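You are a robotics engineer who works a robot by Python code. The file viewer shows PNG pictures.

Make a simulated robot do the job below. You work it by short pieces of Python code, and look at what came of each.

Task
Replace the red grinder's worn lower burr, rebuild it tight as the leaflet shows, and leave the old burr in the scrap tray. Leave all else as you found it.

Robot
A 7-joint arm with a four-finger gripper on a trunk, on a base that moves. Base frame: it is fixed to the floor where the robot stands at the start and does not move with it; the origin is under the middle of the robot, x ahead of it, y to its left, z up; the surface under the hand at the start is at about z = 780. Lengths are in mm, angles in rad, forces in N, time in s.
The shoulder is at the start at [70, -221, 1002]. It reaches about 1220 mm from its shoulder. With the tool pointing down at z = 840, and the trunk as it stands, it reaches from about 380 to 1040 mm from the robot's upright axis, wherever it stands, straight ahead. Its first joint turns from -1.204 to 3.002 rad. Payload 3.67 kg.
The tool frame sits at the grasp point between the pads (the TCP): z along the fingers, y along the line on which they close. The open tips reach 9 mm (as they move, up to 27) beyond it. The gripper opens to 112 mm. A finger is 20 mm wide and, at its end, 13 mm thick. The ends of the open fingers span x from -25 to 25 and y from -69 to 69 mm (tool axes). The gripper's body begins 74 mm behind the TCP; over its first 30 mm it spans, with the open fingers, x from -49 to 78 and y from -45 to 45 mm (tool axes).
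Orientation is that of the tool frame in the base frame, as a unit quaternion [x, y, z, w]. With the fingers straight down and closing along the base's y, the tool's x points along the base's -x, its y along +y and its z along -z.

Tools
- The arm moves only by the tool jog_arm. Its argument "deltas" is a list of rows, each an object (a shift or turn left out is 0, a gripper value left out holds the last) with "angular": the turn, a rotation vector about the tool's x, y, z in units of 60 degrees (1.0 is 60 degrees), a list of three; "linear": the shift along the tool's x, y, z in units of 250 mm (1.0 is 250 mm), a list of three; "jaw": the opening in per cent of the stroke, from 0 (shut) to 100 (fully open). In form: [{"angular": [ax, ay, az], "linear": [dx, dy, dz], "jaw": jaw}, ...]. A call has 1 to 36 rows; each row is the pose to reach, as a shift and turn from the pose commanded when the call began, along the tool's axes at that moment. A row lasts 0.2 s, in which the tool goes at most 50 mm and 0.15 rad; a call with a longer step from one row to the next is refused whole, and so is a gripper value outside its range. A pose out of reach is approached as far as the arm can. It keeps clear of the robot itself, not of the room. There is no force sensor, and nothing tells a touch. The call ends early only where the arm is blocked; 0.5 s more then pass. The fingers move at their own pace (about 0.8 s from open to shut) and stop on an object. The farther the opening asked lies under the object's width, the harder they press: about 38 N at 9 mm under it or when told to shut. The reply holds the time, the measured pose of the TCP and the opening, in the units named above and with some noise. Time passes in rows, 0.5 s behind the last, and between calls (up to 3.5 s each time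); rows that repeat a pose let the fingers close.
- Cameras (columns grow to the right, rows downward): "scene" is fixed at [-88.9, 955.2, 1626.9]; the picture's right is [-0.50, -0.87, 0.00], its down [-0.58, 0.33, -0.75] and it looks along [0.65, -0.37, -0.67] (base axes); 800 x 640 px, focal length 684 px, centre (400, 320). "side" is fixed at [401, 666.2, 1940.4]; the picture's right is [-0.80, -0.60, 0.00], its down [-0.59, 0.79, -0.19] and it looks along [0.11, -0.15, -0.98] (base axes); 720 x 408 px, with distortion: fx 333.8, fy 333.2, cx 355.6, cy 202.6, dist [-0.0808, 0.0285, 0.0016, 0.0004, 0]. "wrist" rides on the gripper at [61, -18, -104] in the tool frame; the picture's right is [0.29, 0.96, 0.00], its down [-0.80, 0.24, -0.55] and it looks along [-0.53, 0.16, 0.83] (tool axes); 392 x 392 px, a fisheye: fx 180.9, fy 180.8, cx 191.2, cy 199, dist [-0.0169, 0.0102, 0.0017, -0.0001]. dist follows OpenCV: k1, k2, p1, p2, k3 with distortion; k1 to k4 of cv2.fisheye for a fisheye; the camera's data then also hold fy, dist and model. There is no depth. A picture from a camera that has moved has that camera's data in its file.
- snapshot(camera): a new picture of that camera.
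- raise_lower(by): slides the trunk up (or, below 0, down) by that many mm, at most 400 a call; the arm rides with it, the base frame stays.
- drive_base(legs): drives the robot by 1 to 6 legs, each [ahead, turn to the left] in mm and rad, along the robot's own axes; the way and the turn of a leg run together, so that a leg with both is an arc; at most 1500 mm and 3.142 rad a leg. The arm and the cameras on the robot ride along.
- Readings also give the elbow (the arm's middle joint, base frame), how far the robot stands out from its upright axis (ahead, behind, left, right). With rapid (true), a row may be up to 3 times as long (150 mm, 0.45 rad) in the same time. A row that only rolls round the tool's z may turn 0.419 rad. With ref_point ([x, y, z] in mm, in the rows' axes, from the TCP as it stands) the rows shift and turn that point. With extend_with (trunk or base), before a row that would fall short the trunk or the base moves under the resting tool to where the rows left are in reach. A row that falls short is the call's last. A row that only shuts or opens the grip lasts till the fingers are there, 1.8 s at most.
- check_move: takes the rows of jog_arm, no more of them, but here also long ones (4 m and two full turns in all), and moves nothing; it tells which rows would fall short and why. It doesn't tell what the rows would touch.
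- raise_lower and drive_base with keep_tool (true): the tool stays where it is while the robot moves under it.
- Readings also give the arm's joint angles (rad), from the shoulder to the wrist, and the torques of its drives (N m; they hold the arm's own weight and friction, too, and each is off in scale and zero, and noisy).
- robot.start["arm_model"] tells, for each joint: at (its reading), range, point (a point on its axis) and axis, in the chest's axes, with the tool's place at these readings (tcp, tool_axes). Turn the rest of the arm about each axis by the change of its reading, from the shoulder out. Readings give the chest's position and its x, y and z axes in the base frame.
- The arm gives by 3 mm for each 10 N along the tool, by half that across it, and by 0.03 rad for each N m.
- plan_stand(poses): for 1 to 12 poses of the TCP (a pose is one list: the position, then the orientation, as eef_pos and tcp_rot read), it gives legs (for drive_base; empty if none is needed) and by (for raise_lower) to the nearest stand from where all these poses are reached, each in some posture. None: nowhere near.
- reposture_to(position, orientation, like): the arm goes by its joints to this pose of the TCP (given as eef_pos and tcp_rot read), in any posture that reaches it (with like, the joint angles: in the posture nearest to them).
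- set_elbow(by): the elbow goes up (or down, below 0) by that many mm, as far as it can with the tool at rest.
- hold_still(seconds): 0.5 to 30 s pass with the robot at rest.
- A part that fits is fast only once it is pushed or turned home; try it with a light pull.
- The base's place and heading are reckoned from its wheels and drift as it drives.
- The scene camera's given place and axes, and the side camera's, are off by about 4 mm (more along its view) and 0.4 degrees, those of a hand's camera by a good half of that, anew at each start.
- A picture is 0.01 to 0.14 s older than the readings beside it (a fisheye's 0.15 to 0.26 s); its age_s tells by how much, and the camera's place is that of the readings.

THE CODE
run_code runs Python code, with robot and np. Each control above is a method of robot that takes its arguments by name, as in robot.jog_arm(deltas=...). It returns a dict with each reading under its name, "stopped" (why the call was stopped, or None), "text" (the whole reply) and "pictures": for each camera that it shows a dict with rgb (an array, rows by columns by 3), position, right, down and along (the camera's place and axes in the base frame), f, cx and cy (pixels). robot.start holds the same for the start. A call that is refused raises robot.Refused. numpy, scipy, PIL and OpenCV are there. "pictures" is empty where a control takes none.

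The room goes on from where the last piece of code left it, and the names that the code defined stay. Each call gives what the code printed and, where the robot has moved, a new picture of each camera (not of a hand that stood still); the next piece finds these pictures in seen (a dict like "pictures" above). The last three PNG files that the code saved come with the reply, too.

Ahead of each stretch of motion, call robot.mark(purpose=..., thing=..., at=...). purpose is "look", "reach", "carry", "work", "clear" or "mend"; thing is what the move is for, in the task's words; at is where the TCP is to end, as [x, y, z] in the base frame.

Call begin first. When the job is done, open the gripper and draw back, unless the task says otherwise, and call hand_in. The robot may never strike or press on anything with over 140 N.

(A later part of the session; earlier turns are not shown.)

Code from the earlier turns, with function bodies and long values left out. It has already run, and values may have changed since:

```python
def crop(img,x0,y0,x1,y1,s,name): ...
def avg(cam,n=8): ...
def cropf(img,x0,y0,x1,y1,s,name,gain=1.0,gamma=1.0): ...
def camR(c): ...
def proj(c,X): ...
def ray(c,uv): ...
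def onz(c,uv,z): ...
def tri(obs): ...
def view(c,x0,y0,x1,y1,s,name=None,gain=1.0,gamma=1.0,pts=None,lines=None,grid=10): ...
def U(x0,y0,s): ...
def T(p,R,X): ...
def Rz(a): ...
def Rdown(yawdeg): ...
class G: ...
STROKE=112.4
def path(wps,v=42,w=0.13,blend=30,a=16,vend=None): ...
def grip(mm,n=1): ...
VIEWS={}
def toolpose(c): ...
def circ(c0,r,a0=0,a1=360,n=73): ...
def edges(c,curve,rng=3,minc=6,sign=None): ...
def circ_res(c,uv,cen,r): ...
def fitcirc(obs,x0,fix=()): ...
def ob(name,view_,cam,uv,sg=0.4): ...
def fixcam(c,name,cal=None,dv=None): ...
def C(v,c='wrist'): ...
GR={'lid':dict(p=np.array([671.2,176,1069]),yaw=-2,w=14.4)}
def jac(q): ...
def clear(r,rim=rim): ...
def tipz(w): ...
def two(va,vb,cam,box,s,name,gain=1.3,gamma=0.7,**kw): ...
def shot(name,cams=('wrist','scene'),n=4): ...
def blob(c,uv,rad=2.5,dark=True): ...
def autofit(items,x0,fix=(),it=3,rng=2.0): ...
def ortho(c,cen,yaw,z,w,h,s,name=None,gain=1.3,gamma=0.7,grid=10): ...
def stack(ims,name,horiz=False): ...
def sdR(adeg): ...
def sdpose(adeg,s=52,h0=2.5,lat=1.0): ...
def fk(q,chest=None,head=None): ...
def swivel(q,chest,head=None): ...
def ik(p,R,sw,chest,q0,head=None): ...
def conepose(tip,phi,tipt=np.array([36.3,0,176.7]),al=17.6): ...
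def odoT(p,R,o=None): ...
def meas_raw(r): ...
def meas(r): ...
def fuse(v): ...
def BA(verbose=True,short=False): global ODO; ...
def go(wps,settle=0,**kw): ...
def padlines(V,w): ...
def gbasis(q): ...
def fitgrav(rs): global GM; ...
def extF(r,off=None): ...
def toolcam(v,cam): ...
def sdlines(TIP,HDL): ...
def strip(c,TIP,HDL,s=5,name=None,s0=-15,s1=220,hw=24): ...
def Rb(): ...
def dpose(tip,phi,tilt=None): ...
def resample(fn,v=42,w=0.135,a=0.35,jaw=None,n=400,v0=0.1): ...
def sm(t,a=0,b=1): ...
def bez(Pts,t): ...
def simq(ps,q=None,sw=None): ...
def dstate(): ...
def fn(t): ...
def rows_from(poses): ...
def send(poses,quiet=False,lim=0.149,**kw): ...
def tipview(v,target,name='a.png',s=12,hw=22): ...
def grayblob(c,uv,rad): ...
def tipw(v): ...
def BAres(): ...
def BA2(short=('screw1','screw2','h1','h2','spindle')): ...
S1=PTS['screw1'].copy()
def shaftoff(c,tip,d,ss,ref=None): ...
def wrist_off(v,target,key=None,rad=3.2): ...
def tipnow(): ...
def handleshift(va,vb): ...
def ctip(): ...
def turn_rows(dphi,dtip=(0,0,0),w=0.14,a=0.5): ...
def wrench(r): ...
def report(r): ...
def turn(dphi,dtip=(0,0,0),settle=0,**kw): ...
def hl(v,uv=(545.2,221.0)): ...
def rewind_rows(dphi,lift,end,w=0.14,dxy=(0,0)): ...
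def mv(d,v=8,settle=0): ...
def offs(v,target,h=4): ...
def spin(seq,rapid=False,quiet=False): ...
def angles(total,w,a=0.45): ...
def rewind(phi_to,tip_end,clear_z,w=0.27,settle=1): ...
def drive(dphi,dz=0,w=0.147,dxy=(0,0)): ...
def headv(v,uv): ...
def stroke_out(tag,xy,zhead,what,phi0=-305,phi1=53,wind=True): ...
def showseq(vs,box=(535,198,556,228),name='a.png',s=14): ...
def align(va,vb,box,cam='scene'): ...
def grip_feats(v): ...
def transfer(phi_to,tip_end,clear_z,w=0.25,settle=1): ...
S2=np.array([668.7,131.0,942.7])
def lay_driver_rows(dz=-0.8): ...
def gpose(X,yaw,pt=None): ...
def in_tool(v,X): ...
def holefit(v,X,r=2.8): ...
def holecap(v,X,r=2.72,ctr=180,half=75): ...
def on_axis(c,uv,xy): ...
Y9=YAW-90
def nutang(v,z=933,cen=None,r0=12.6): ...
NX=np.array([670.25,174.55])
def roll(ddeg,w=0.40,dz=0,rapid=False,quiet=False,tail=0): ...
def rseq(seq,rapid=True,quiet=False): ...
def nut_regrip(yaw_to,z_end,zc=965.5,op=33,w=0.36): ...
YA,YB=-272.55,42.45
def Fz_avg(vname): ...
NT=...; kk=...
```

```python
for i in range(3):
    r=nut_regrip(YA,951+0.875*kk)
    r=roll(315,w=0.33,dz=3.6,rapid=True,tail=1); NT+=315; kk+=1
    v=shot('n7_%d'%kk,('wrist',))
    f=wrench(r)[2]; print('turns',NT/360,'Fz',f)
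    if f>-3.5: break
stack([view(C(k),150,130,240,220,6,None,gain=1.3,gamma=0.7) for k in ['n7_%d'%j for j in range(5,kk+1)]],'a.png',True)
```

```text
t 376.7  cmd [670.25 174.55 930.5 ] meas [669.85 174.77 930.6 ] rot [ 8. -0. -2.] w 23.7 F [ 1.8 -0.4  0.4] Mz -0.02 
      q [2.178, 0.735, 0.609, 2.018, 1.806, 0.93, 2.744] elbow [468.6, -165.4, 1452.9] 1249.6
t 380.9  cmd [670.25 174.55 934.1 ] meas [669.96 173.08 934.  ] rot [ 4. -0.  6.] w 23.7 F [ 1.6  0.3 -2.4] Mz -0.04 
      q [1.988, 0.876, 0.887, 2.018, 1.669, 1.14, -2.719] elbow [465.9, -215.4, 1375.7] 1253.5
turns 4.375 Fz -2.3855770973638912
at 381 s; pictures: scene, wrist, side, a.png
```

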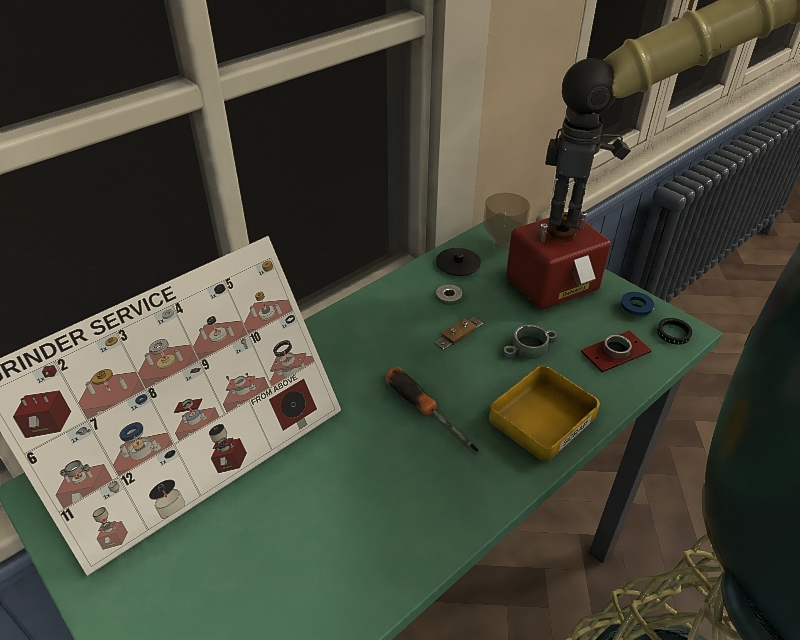

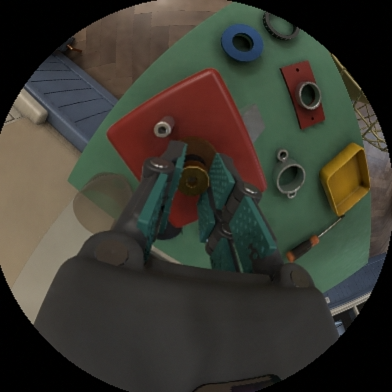

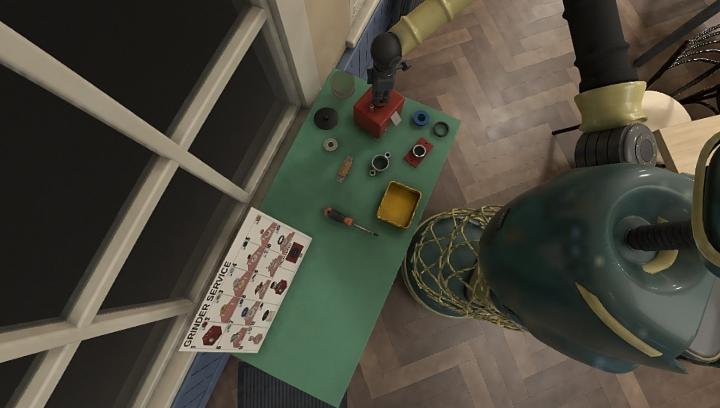

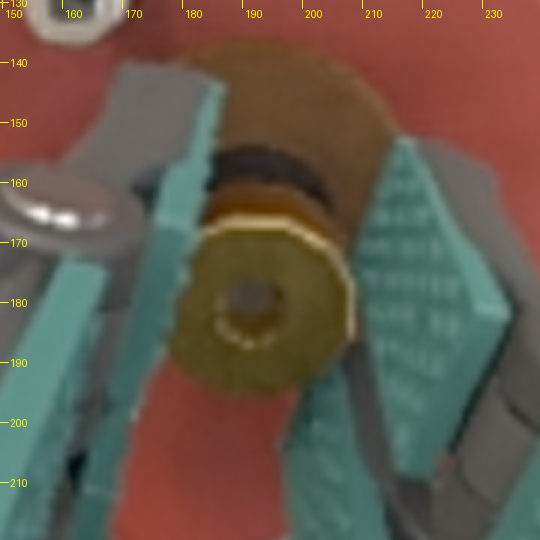

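```python
robot.mark(purpose='carry',thing='burr nut',at=[660,316,810])
G.cp=np.array([0,0,30.])
r=mv((0,0,5),v=4,settle=0)
assert wrench(r)[2]>-5
r=go([((*NX,985),None,None,16),((665,250,992),Rdown(-30),None),((660,316,965),Rdown(-80),None),((660,316,915),Rdown(Y9),None),((660,316,830),None,None),((660,316,812.5),None,None,10)],blend=20,settle=1)
G.yaw=Y9
v=shot('n9',('wrist','scene'))
r=mv((0,0,-2.7),v=3,settle=1)
```

```text
t 381.5  cmd [670.25 174.55 933.1 ] meas [671.26 174.31 932.6 ] rot [ 4. -0.  6.] w 23.7 F [ 2.8  0.  -2.3] Mz 0.06 
      q [1.995, 0.878, 0.888, 2.019, 1.676, 1.145, -2.719] elbow [462.8, -215.9, 1378.7] 1253.5
t 386.9  cmd [660.  316.  782.5] meas [660.62 315.98 782.4 ] rot [ 4. -2.  1.] w 23.3 F [-0.2 -0.5 -0.1] Mz -0.06 
      q [1.836, 0.483, 0.757, 1.881, 1.614, 0.846, -0.106] elbow [570.7, -37.0, 1348.3] 1250.1
t 387.4  cmd [660.  316.  779.8] meas [661.22 316.48 779.8 ] rot [ 4. -2.  1.] w 23.3 F [-0.5 -0.2 -0.5] Mz 0.02 
      q [1.833, 0.483, 0.756, 1.878, 1.611, 0.845, -0.106] elbow [570.3, -33.1, 1347.7] 1250.1
at 387 s; pictures: scene, wrist, side
```

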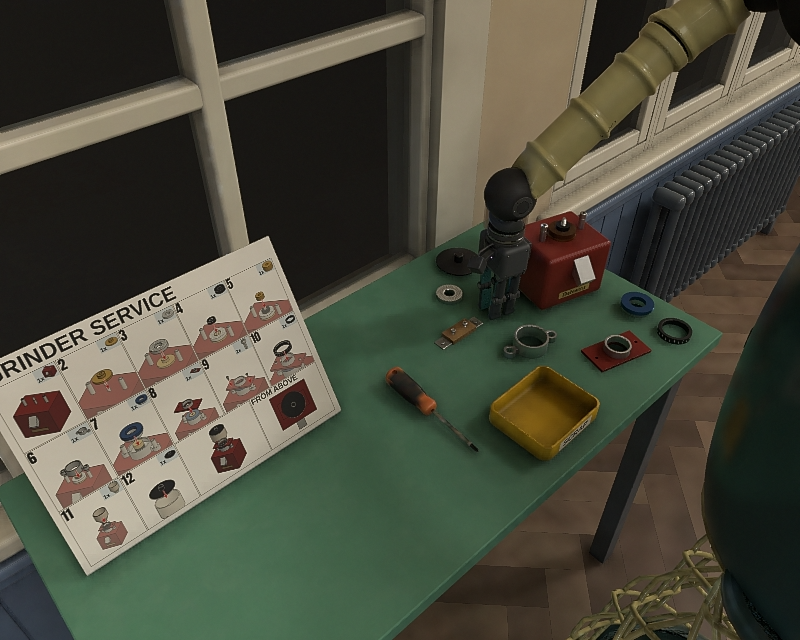

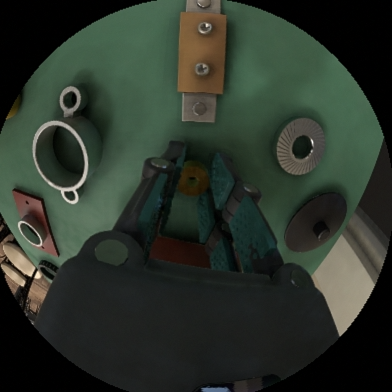

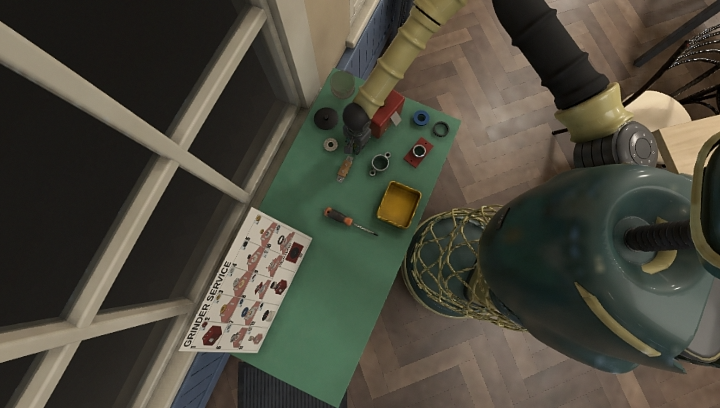

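```python
r=mv((0,0,-1.3),v=3,settle=0)
v=shot('n10',('wrist','scene'),n=8)
s=C('n10','scene'); A0=NX
L=[circ([*A0,z],r,90,220) for z,r in ((914,13),(914,25),(906,25),(902,25))]+[circ([*A0,921],13),circ([*A0,933],3)]
a=view(s,540,205,590,250,18,None,gain=1.8,gamma=0.6); b=view(s,540,205,590,250,18,None,gain=1.8,gamma=0.6,lines=L)
stack([a,b],'a.png',True)
view(C('n10'),265,105,340,185,11,'b.png',gain=1.5,gamma=0.8)
view(s,190,235,300,335,10,'c.png',gain=1.1,grid=0)
```

```text
t 387.9  cmd [660.  316.  778.5] meas [659.62 316.78 779.5 ] rot [ 4. -2.  1.] w 23.3 F [-1.2 -0.4  0.6] Mz -0.03 
      q [1.833, 0.482, 0.754, 1.88, 1.609, 0.845, -0.103] elbow [569.5, -37.1, 1343.5] 1250.1
at 388 s; pictures: scene, wrist, side, a.png, b.png, c.png
```

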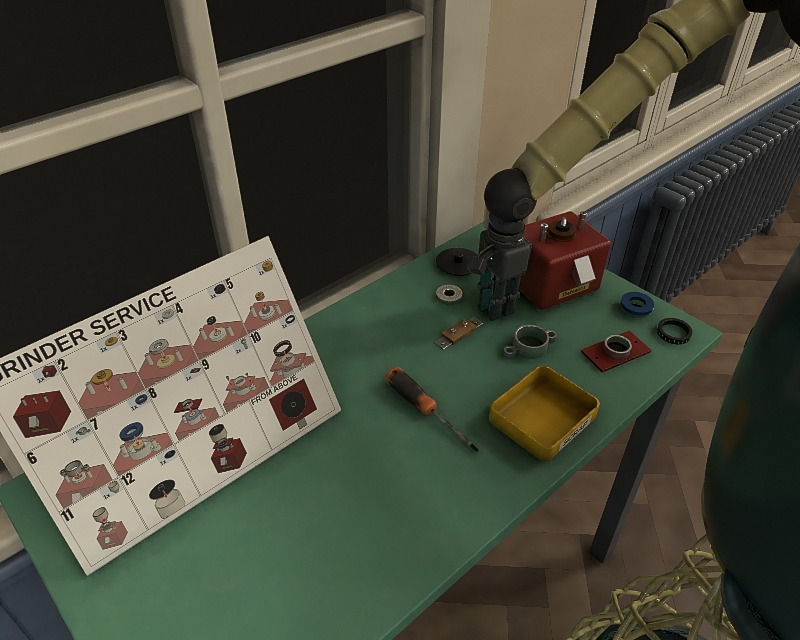

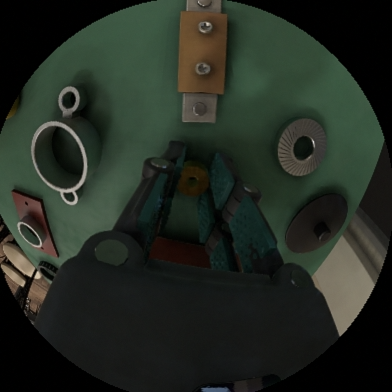

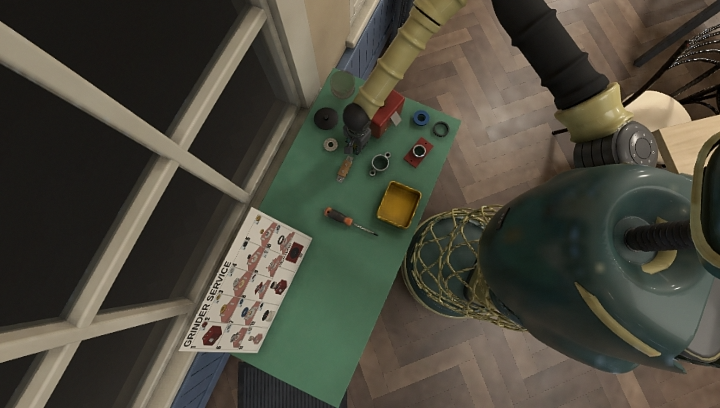

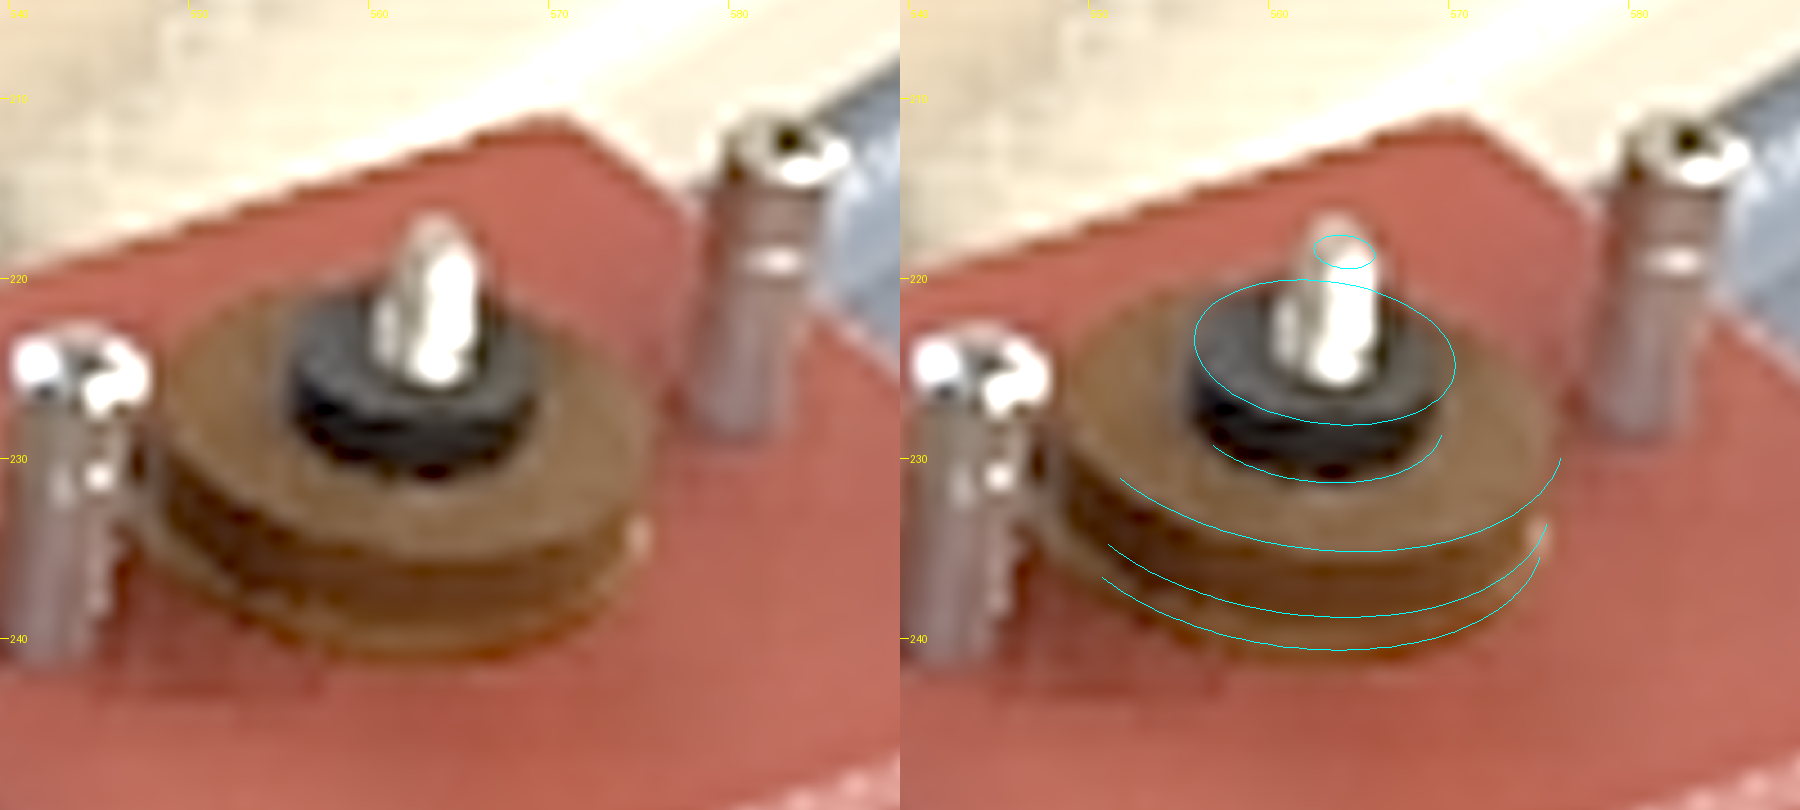

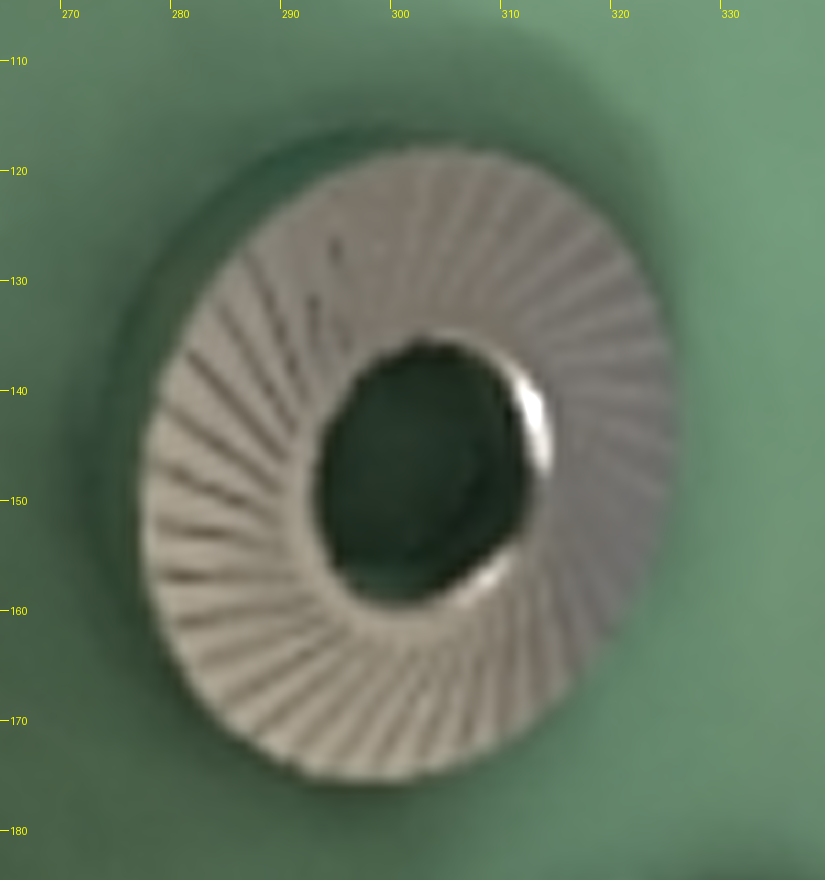

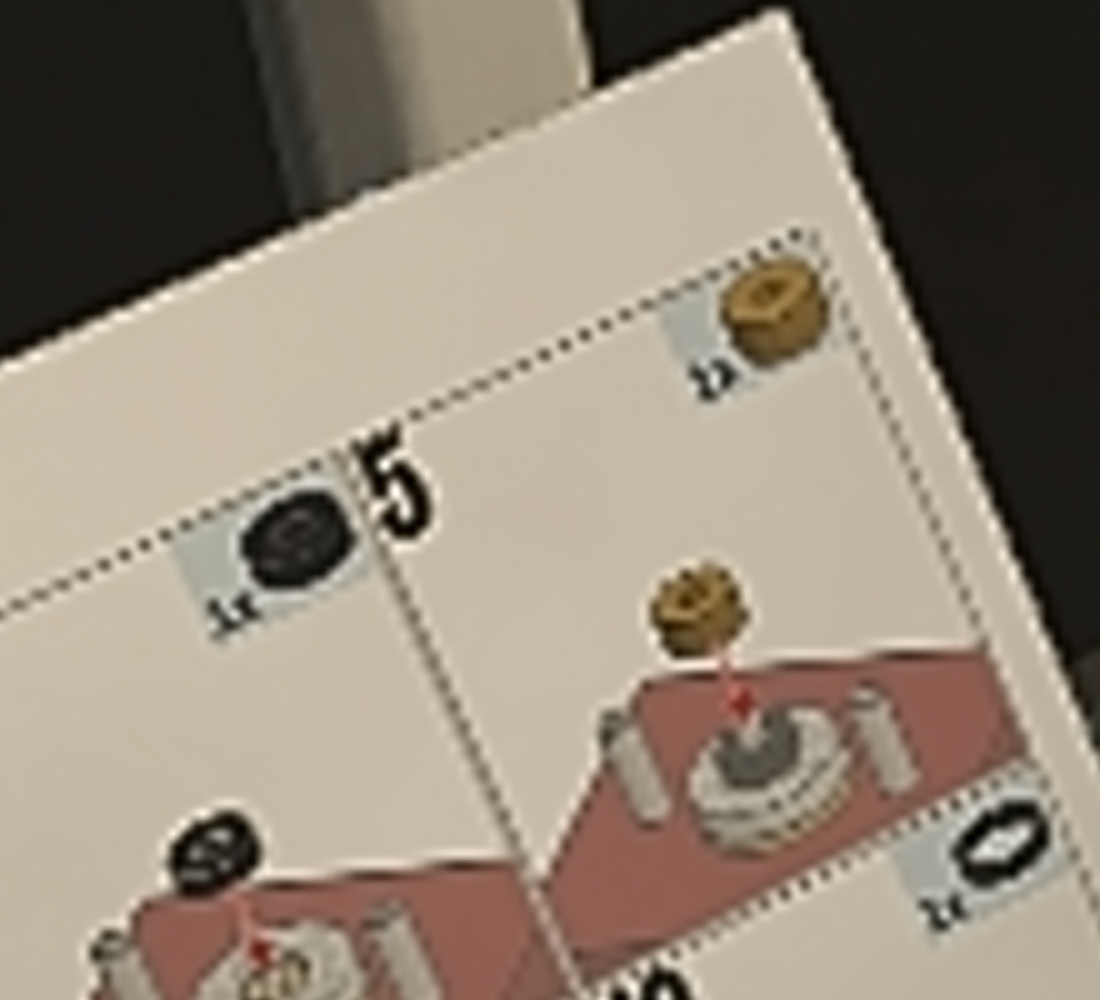

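```python
GR['nut']=dict(p=np.array([*NX,951]),park=G.p+[0,0,0.4],yaw=Y9)
robot.mark(purpose='clear',thing='burr nut',at=[660,316,850])
G.cp=np.array([0,0,27.])
grip(35)
robot.mark(purpose='reach',thing='black spacer',at=[670.3,174.4,942.6])
r=go([((660,316,985),None,35),((670.3,174.4,985),None,35),((670.3,174.4,958),None,None,20),((670.3,174.4,942.6),None,None,10)],blend=35,settle=1)
v=shot('w1',('wrist','scene'),n=6)
c=C('w1')
x=autofit([(c,-20,200)],[670,174.6,921,13],fix=(2,),rng=2.0); print('spacer',x,in_tool('w1',x[0][:3]))
view(c,150,125,240,215,10,'a.png',gain=1.6,gamma=0.6)
stack([ortho(C(k),(740.5,369.9),0,787.3,60,60,12,None,gain=1.4) for k in ('n9','n10')],'b.png',True)
```

```text
t 388.5  cmd [660.  316.  781.5] meas [659.92 316.57 782.2 ] rot [ 4. -2.  1.] w 34.9 F [ 0.2  0.1 -0.2] Mz 0.05 
      q [1.831, 0.482, 0.754, 1.878, 1.609, 0.843, -0.105] elbow [569.5, -37.1, 1343.5] 1250.1
t 391.7  cmd [670.3 174.4 915.6] meas [671.69 173.89 915.9 ] rot [ 4. -2.  1.] w 34.9 F [-0.8 -0.1 -0.1] Mz 0.1 
      q [2.075, 0.803, 0.73, 2.012, 1.717, 1.014, -0.368] elbow [472.4, -190.0, 1412.1] 1253.4
spacer (array([670.83, 173.7 , 921.  ,  12.83]), 0.24, [34]) [ 0.43  0.15 21.11]
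at 392 s; pictures: scene, wrist, side, a.png, b.png
```

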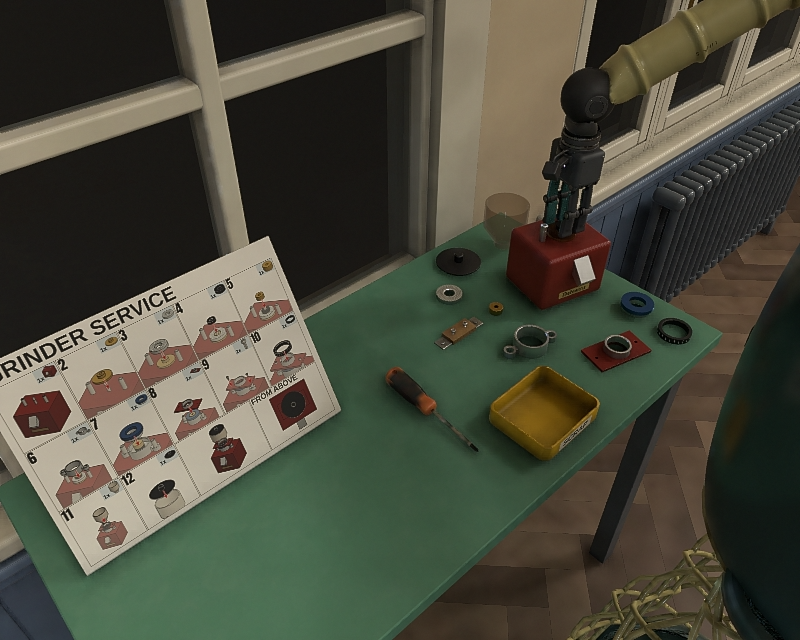

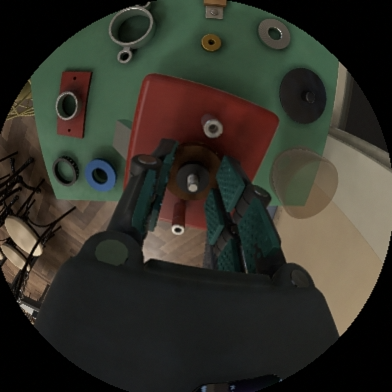

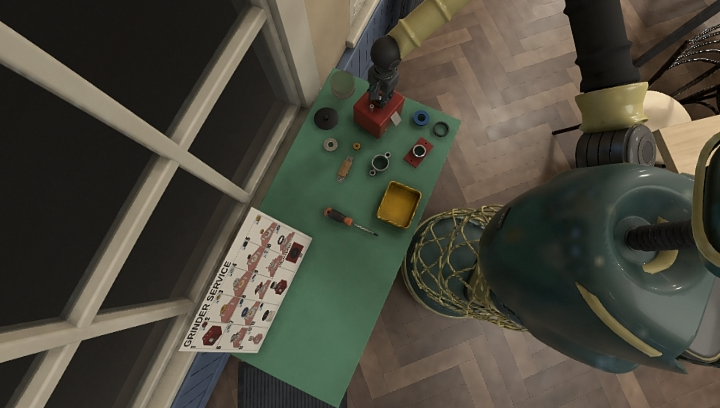

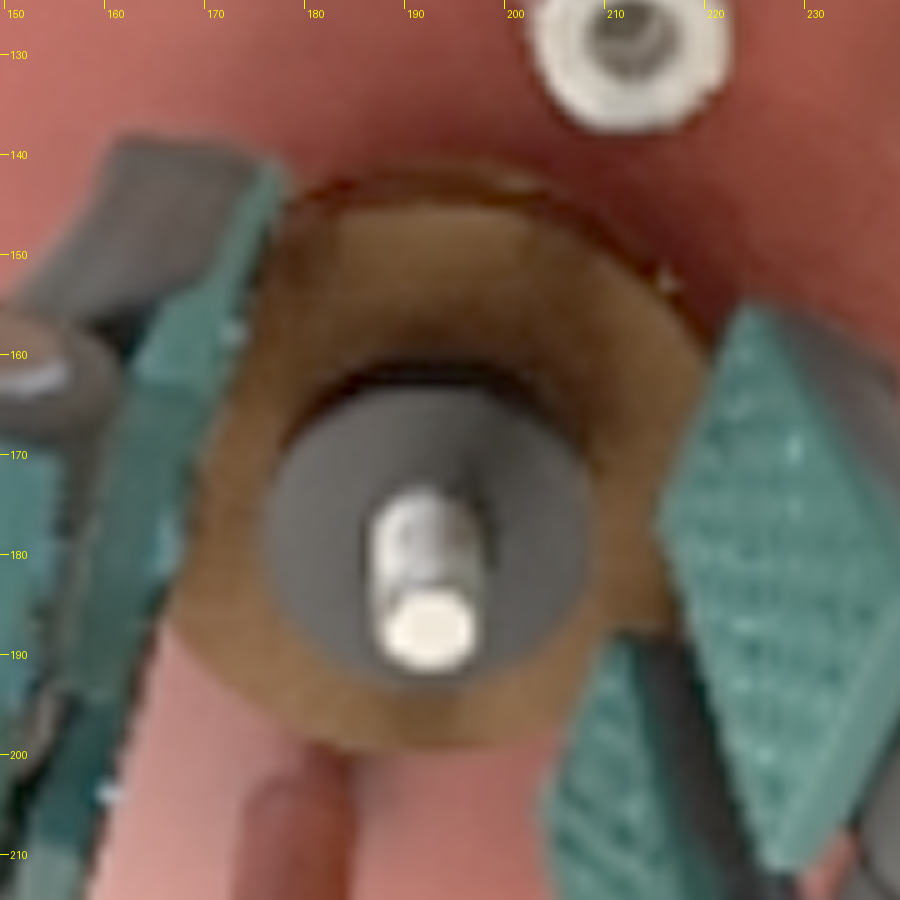

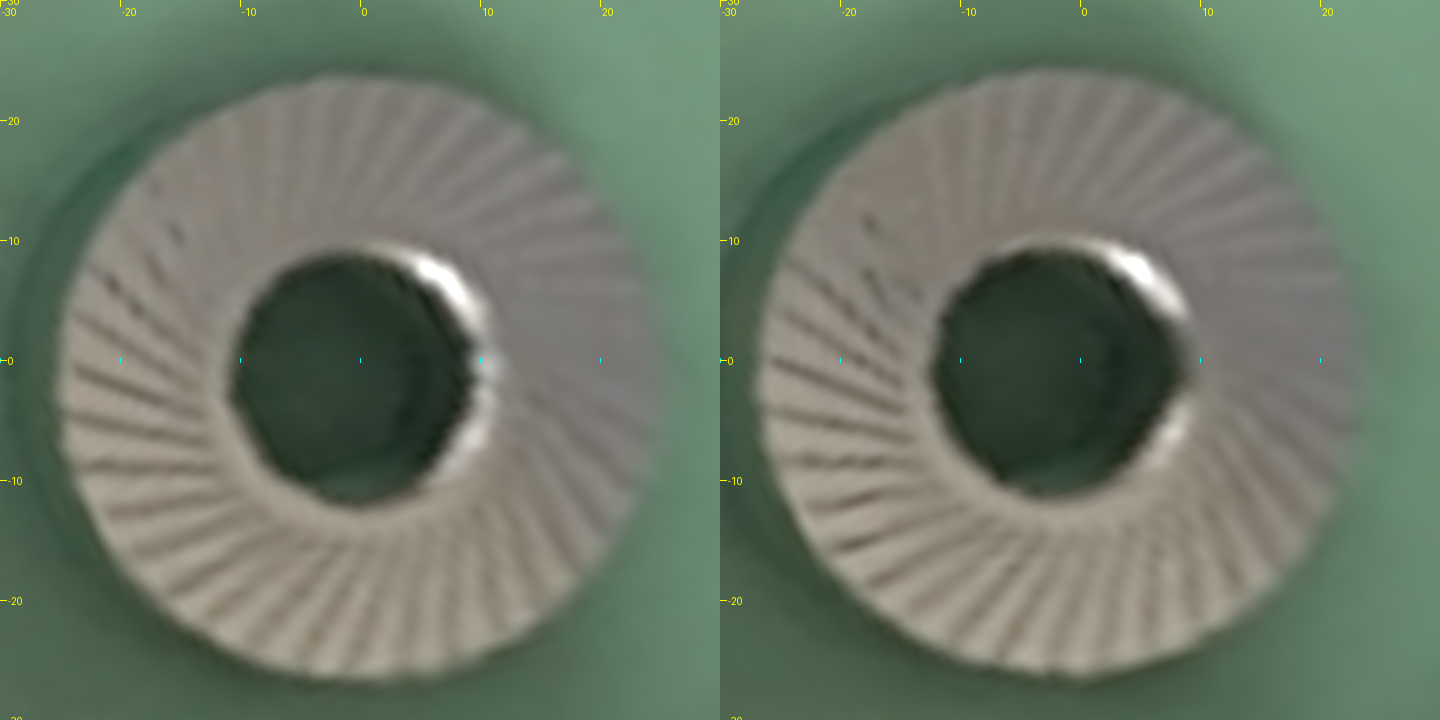

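```python
def posts(v,sp=88.0,r=2.8,zt=933):
    """axis of the grinder in the tool frame, from both post holes (their spacing gives the depth)"""
    c=C(v); t=toolcam(v,'wrist'); uv=[]
    for S in (S1,S2):
        b=blob(c,proj(c,[*S[:2],zt])[0],3.0); x0=onz(c,b,zt)[0]
        x,e,n=autofit([(c,0,360)],[*x0,r],fix=(2,),rng=1.2); uv.append(proj(c,x[:3])[0])
    uv=np.array(uv); V=VIEWS[v]; up=V['Rt'].T@np.array([0,0,1.]); d=ray(t,uv); o=t['position']
    P=o+d/(-(d@up))[:,None]; h=sp/np.linalg.norm(P[0]-P[1]); P=o+(P-o)*h
    m=P.mean(0); e=P[0]-P[1]
    return m.round(2), round(float(np.degrees(np.arctan2(e[1],e[0]))),2)
for k in ('c1','c2','c3','n1','w1'):
    try: print(k,posts(k),G.p if k=='w1' else '')
    except Exception as e: print(k,e)
t=toolcam('w1','wrist')
for z in (20,21,22): print(autofit([(t,0,360)],[0,0,z,13],fix=(2,),rng=2.0))
for z in (8,9): print(autofit([(t,0,360)],[-0.5,0,z,3.2],fix=(2,),rng=1.5))
```

```text
c1 (array([-1.76, -0.18,  2.37]), -0.09) 
c2 (array([-1.22,  0.21,  2.35]), -0.01) 
c3 (array([-1.59, -0.23,  5.7 ]), -0.07) 
n1 (array([-0.46, -0.33, 42.53]), -179.98) 
w1 (array([-0.05,  0.22,  9.97]), -0.07) [670.3 174.4 942.6]
(array([ 0.82,  0.01, 20.  , 12.84]), 0.24, [52])
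(array([ 0.33,  0.16, 21.  , 12.94]), 0.24, [52])
(array([-0.17,  0.32, 22.  , 13.05]), 0.25, [52])
(array([0.18, 0.24, 8.  , 3.02]), 0.14, [60])
(array([-0.36,  0.41,  9.  ,  3.05]), 0.14, [60])
at 392 s; pictures: none, as the robot has not moved
```

```python
r=grip(14)
GR['spacer']=dict(p=G.p.copy(),yaw=Y9,w=r['gripper_width'])
v=shot('w2',('wrist',)); print(posts('w2'))
robot.mark(purpose='carry',thing='black spacer',at=[715,314,808])
G.cp=np.array([0,0,28.5])
r=mv((0,0,5),v=4,settle=1)
v=shot('w3',('wrist','scene')); print(posts('w3'))
stack([view(C(k),150,125,240,215,6,None,gain=1.6,gamma=0.6) for k in ('w2','w3')],'a.png',True)
view(C('w3','scene'),525,190,600,260,12,'b.png',gain=1.6,gamma=0.7)
```

```text
t 392.6  cmd [670.3 174.4 915.6] meas [671.43 174.22 915.7 ] rot [ 6. -3.  1.] w 22.1 F [ 0.9  0.8 -0.6] Mz 0.09 
      q [2.075, 0.805, 0.728, 2.014, 1.716, 1.014, -0.367] elbow [472.6, -188.5, 1409.8] 1253.4
(array([0.22, 0.27, 8.57]), -0.02)
t 393.2  cmd [670.3 174.4 919.1] meas [671.09 174.77 918.  ] rot [ 7. -2.  1.] w 22.1 F [ 0.1  0.5 -1.8] Mz 0.02 
      q [2.082, 0.805, 0.731, 2.014, 1.723, 1.019, -0.37] elbow [471.8, -193.9, 1413.7] 1253.4
(array([-0.07,  0.11, 12.49]), 0.06)
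at 393 s; pictures: scene, wrist, side, a.png, b.png
```

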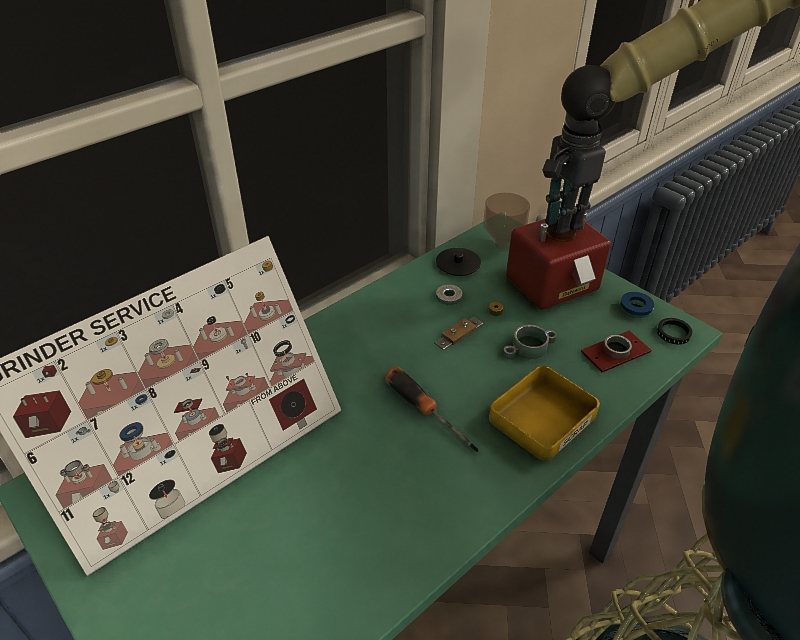

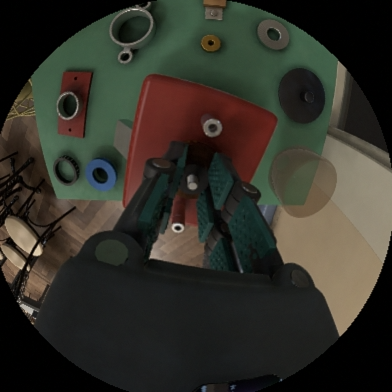

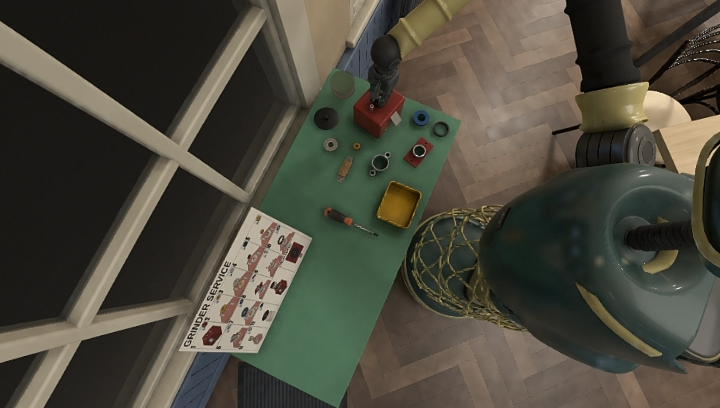

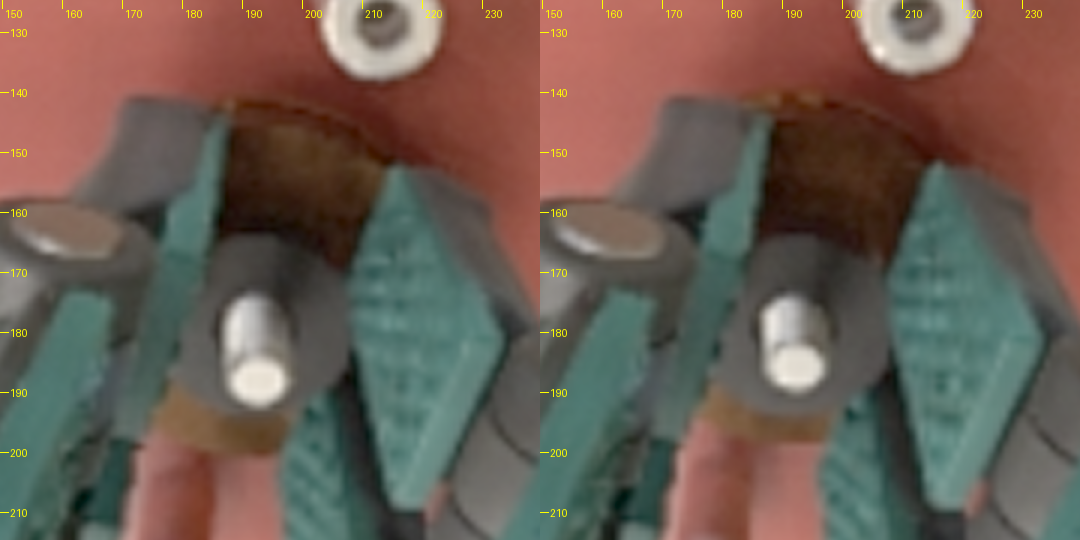

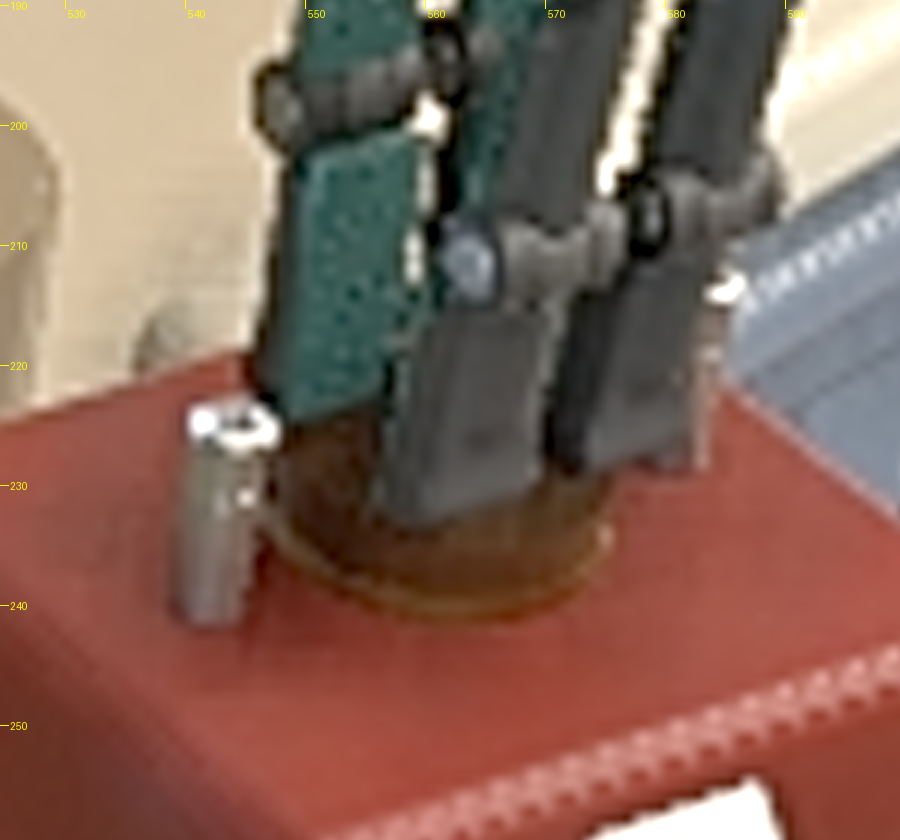

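```python
r=go([((670.3,174.4,968),None,None,12),((670.3,174.4,990),None,None,25),((715,314,990),None,None),((715,314,828),None,None),((715,314,810.5),None,None,10),((715,314,807.5),None,None,3)],blend=20,settle=1)
v=shot('w4',('wrist','scene'),n=8)
s=C('w4','scene')
view(s,540,205,590,250,18,'a.png',gain=1.8,gamma=0.6)
view(C('w4'),150,80,290,215,7,'b.png',gain=1.6,gamma=0.7)
```

```text
t 396.8  cmd [715. 314. 779.] meas [715.13 314.46 779.1 ] rot [ 7. -2.  1.] w 22.1 F [-0.1  0.3  0.6] Mz 0.0 
      q [1.806, 0.473, 0.778, 1.747, 1.698, 0.866, -0.248] elbow [573.1, -29.3, 1337.5] 1251.8
at 397 s; pictures: scene, wrist, side, a.png, b.png
```

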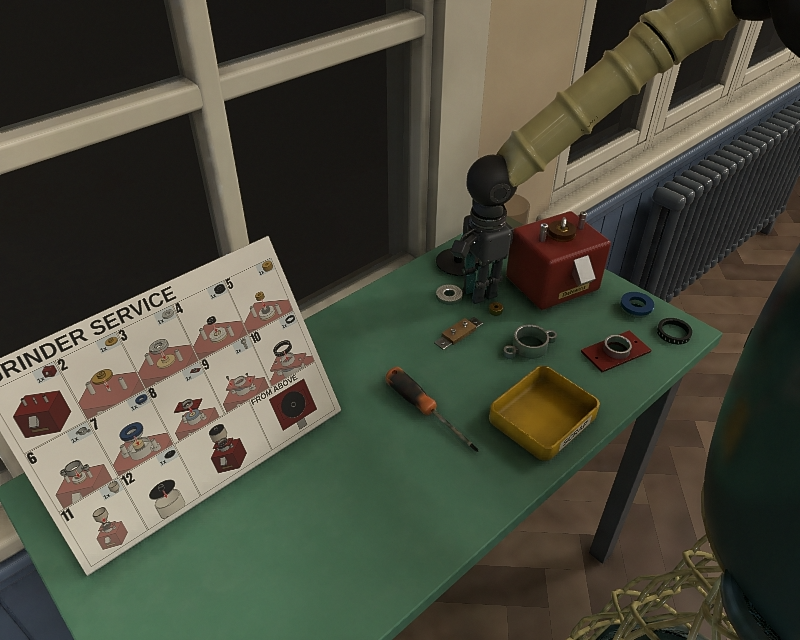

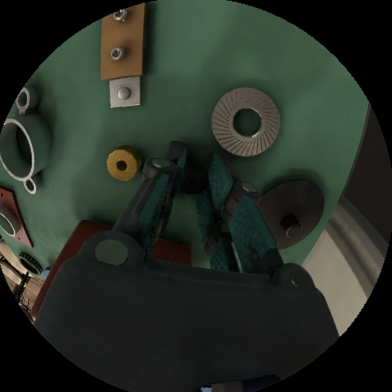

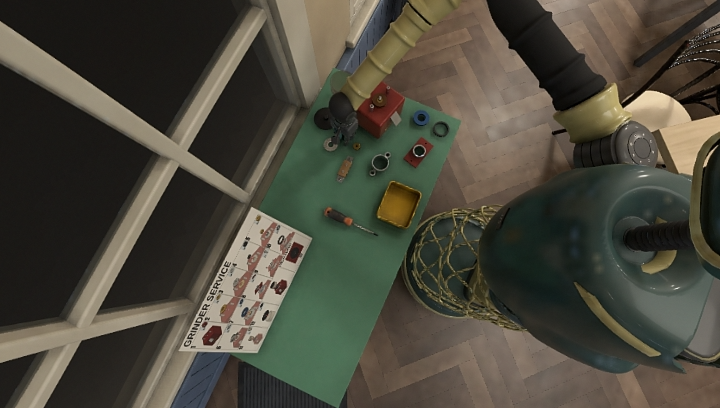

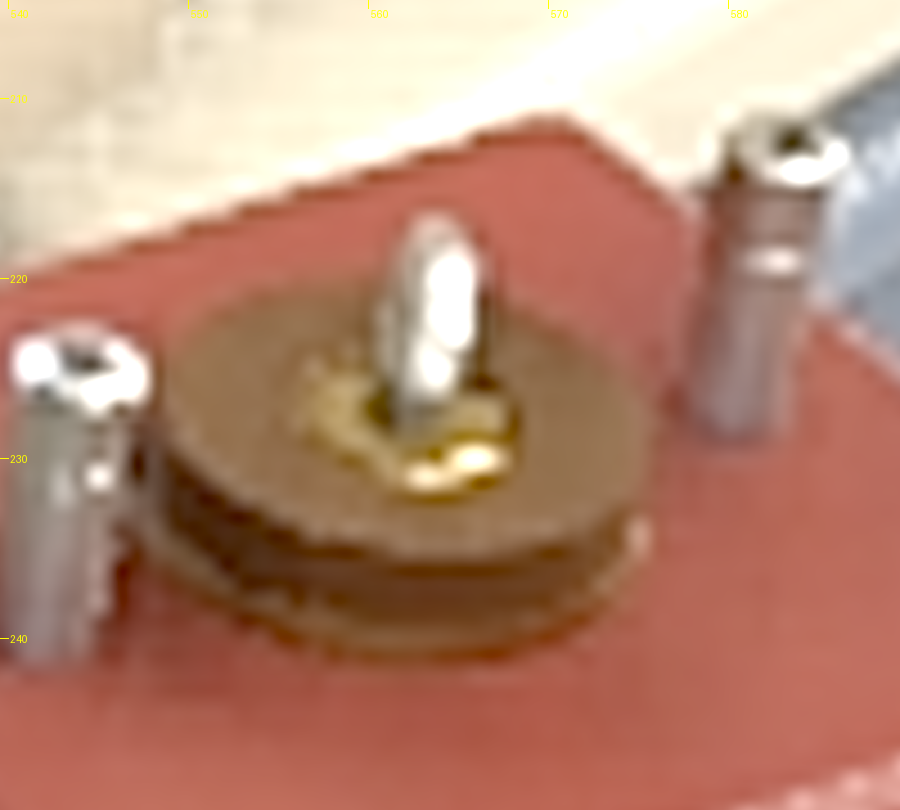

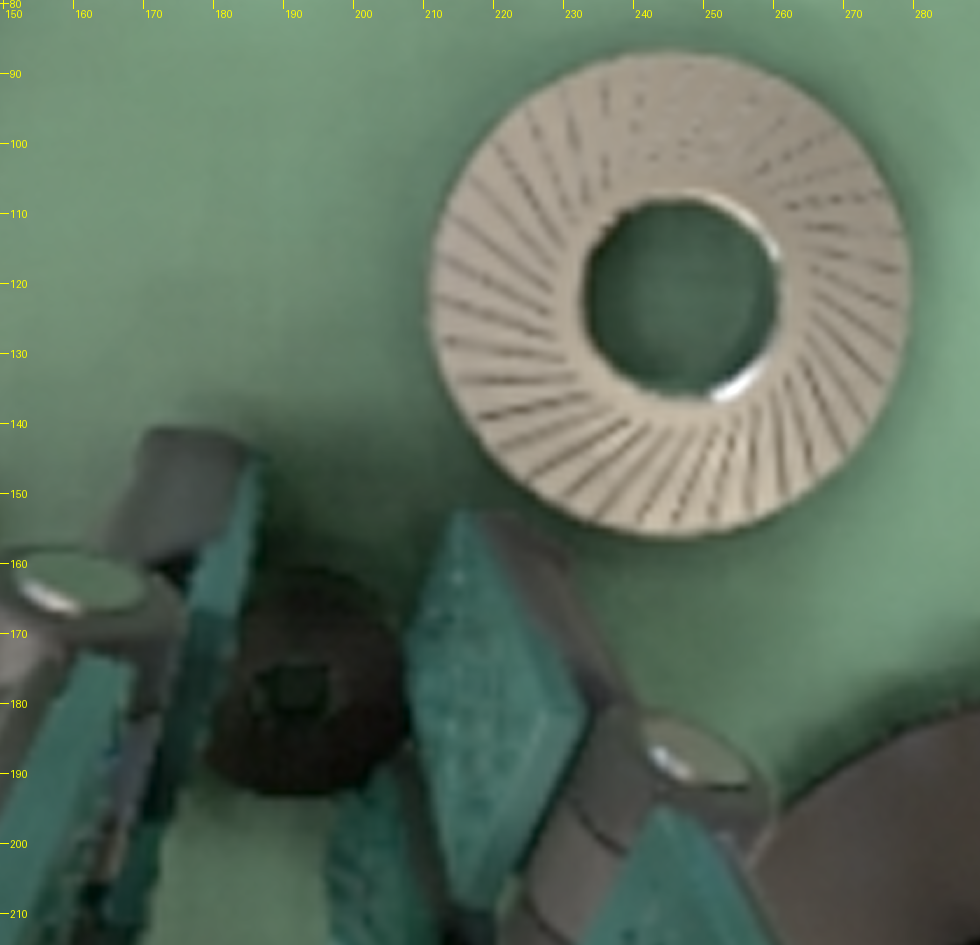

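```python
GR['spacer']['park']=G.p.copy()
robot.mark(purpose='clear',thing='black spacer',at=[715,314,850])
G.cp=np.array([0,0,25.6])
grip(34)
robot.mark(purpose='reach',thing='worn lower burr',at=[670.4,174.6,934.2])
r=go([((715,314,850),None,34),((715,314,985),None,50),((670.4,174.6,985),None,62),((670.4,174.6,950),None,None,20),((670.4,174.6,934.2),None,None,10)],blend=35,settle=1)
v=shot('o1',('wrist','scene'),n=6); print(posts('o1'))
t=toolcam('o1','wrist')
print(autofit([(t,0,360)],[0,0,20,25],fix=(2,),rng=2.0))
view(C('o1'),140,125,250,225,9,'a.png',gain=1.6,gamma=0.6)
view(C('o1','scene'),525,190,600,260,12,'b.png',gain=1.6,gamma=0.7)
```

```text
t 397.4  cmd [715.  314.  781.9] meas [715.52 314.24 781.8 ] rot [ 7. -2.  1.] w 34.1 F [-0.3 -0.1  0.2] Mz -0.02 
      q [1.805, 0.473, 0.778, 1.745, 1.698, 0.866, -0.248] elbow [572.3, -29.1, 1334.6] 1251.8
t 400.5  cmd [670.4 174.6 908.6] meas [670.72 174.64 907.9 ] rot [ 3. -3.  4.] w 62.2 F [-0.1 -0.1 -1. ] Mz -0.06 
      q [2.072, 0.792, 0.717, 2.011, 1.71, 1.002, -0.363] elbow [475.4, -186.3, 1410.2] 1251.8
(array([-1.34,  0.84,  2.4 ]), 0.14)
(array([-0.11,  0.28, 20.  , 24.61]), 0.36, [52])
at 400 s; pictures: scene, wrist, side, a.png, b.png
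```

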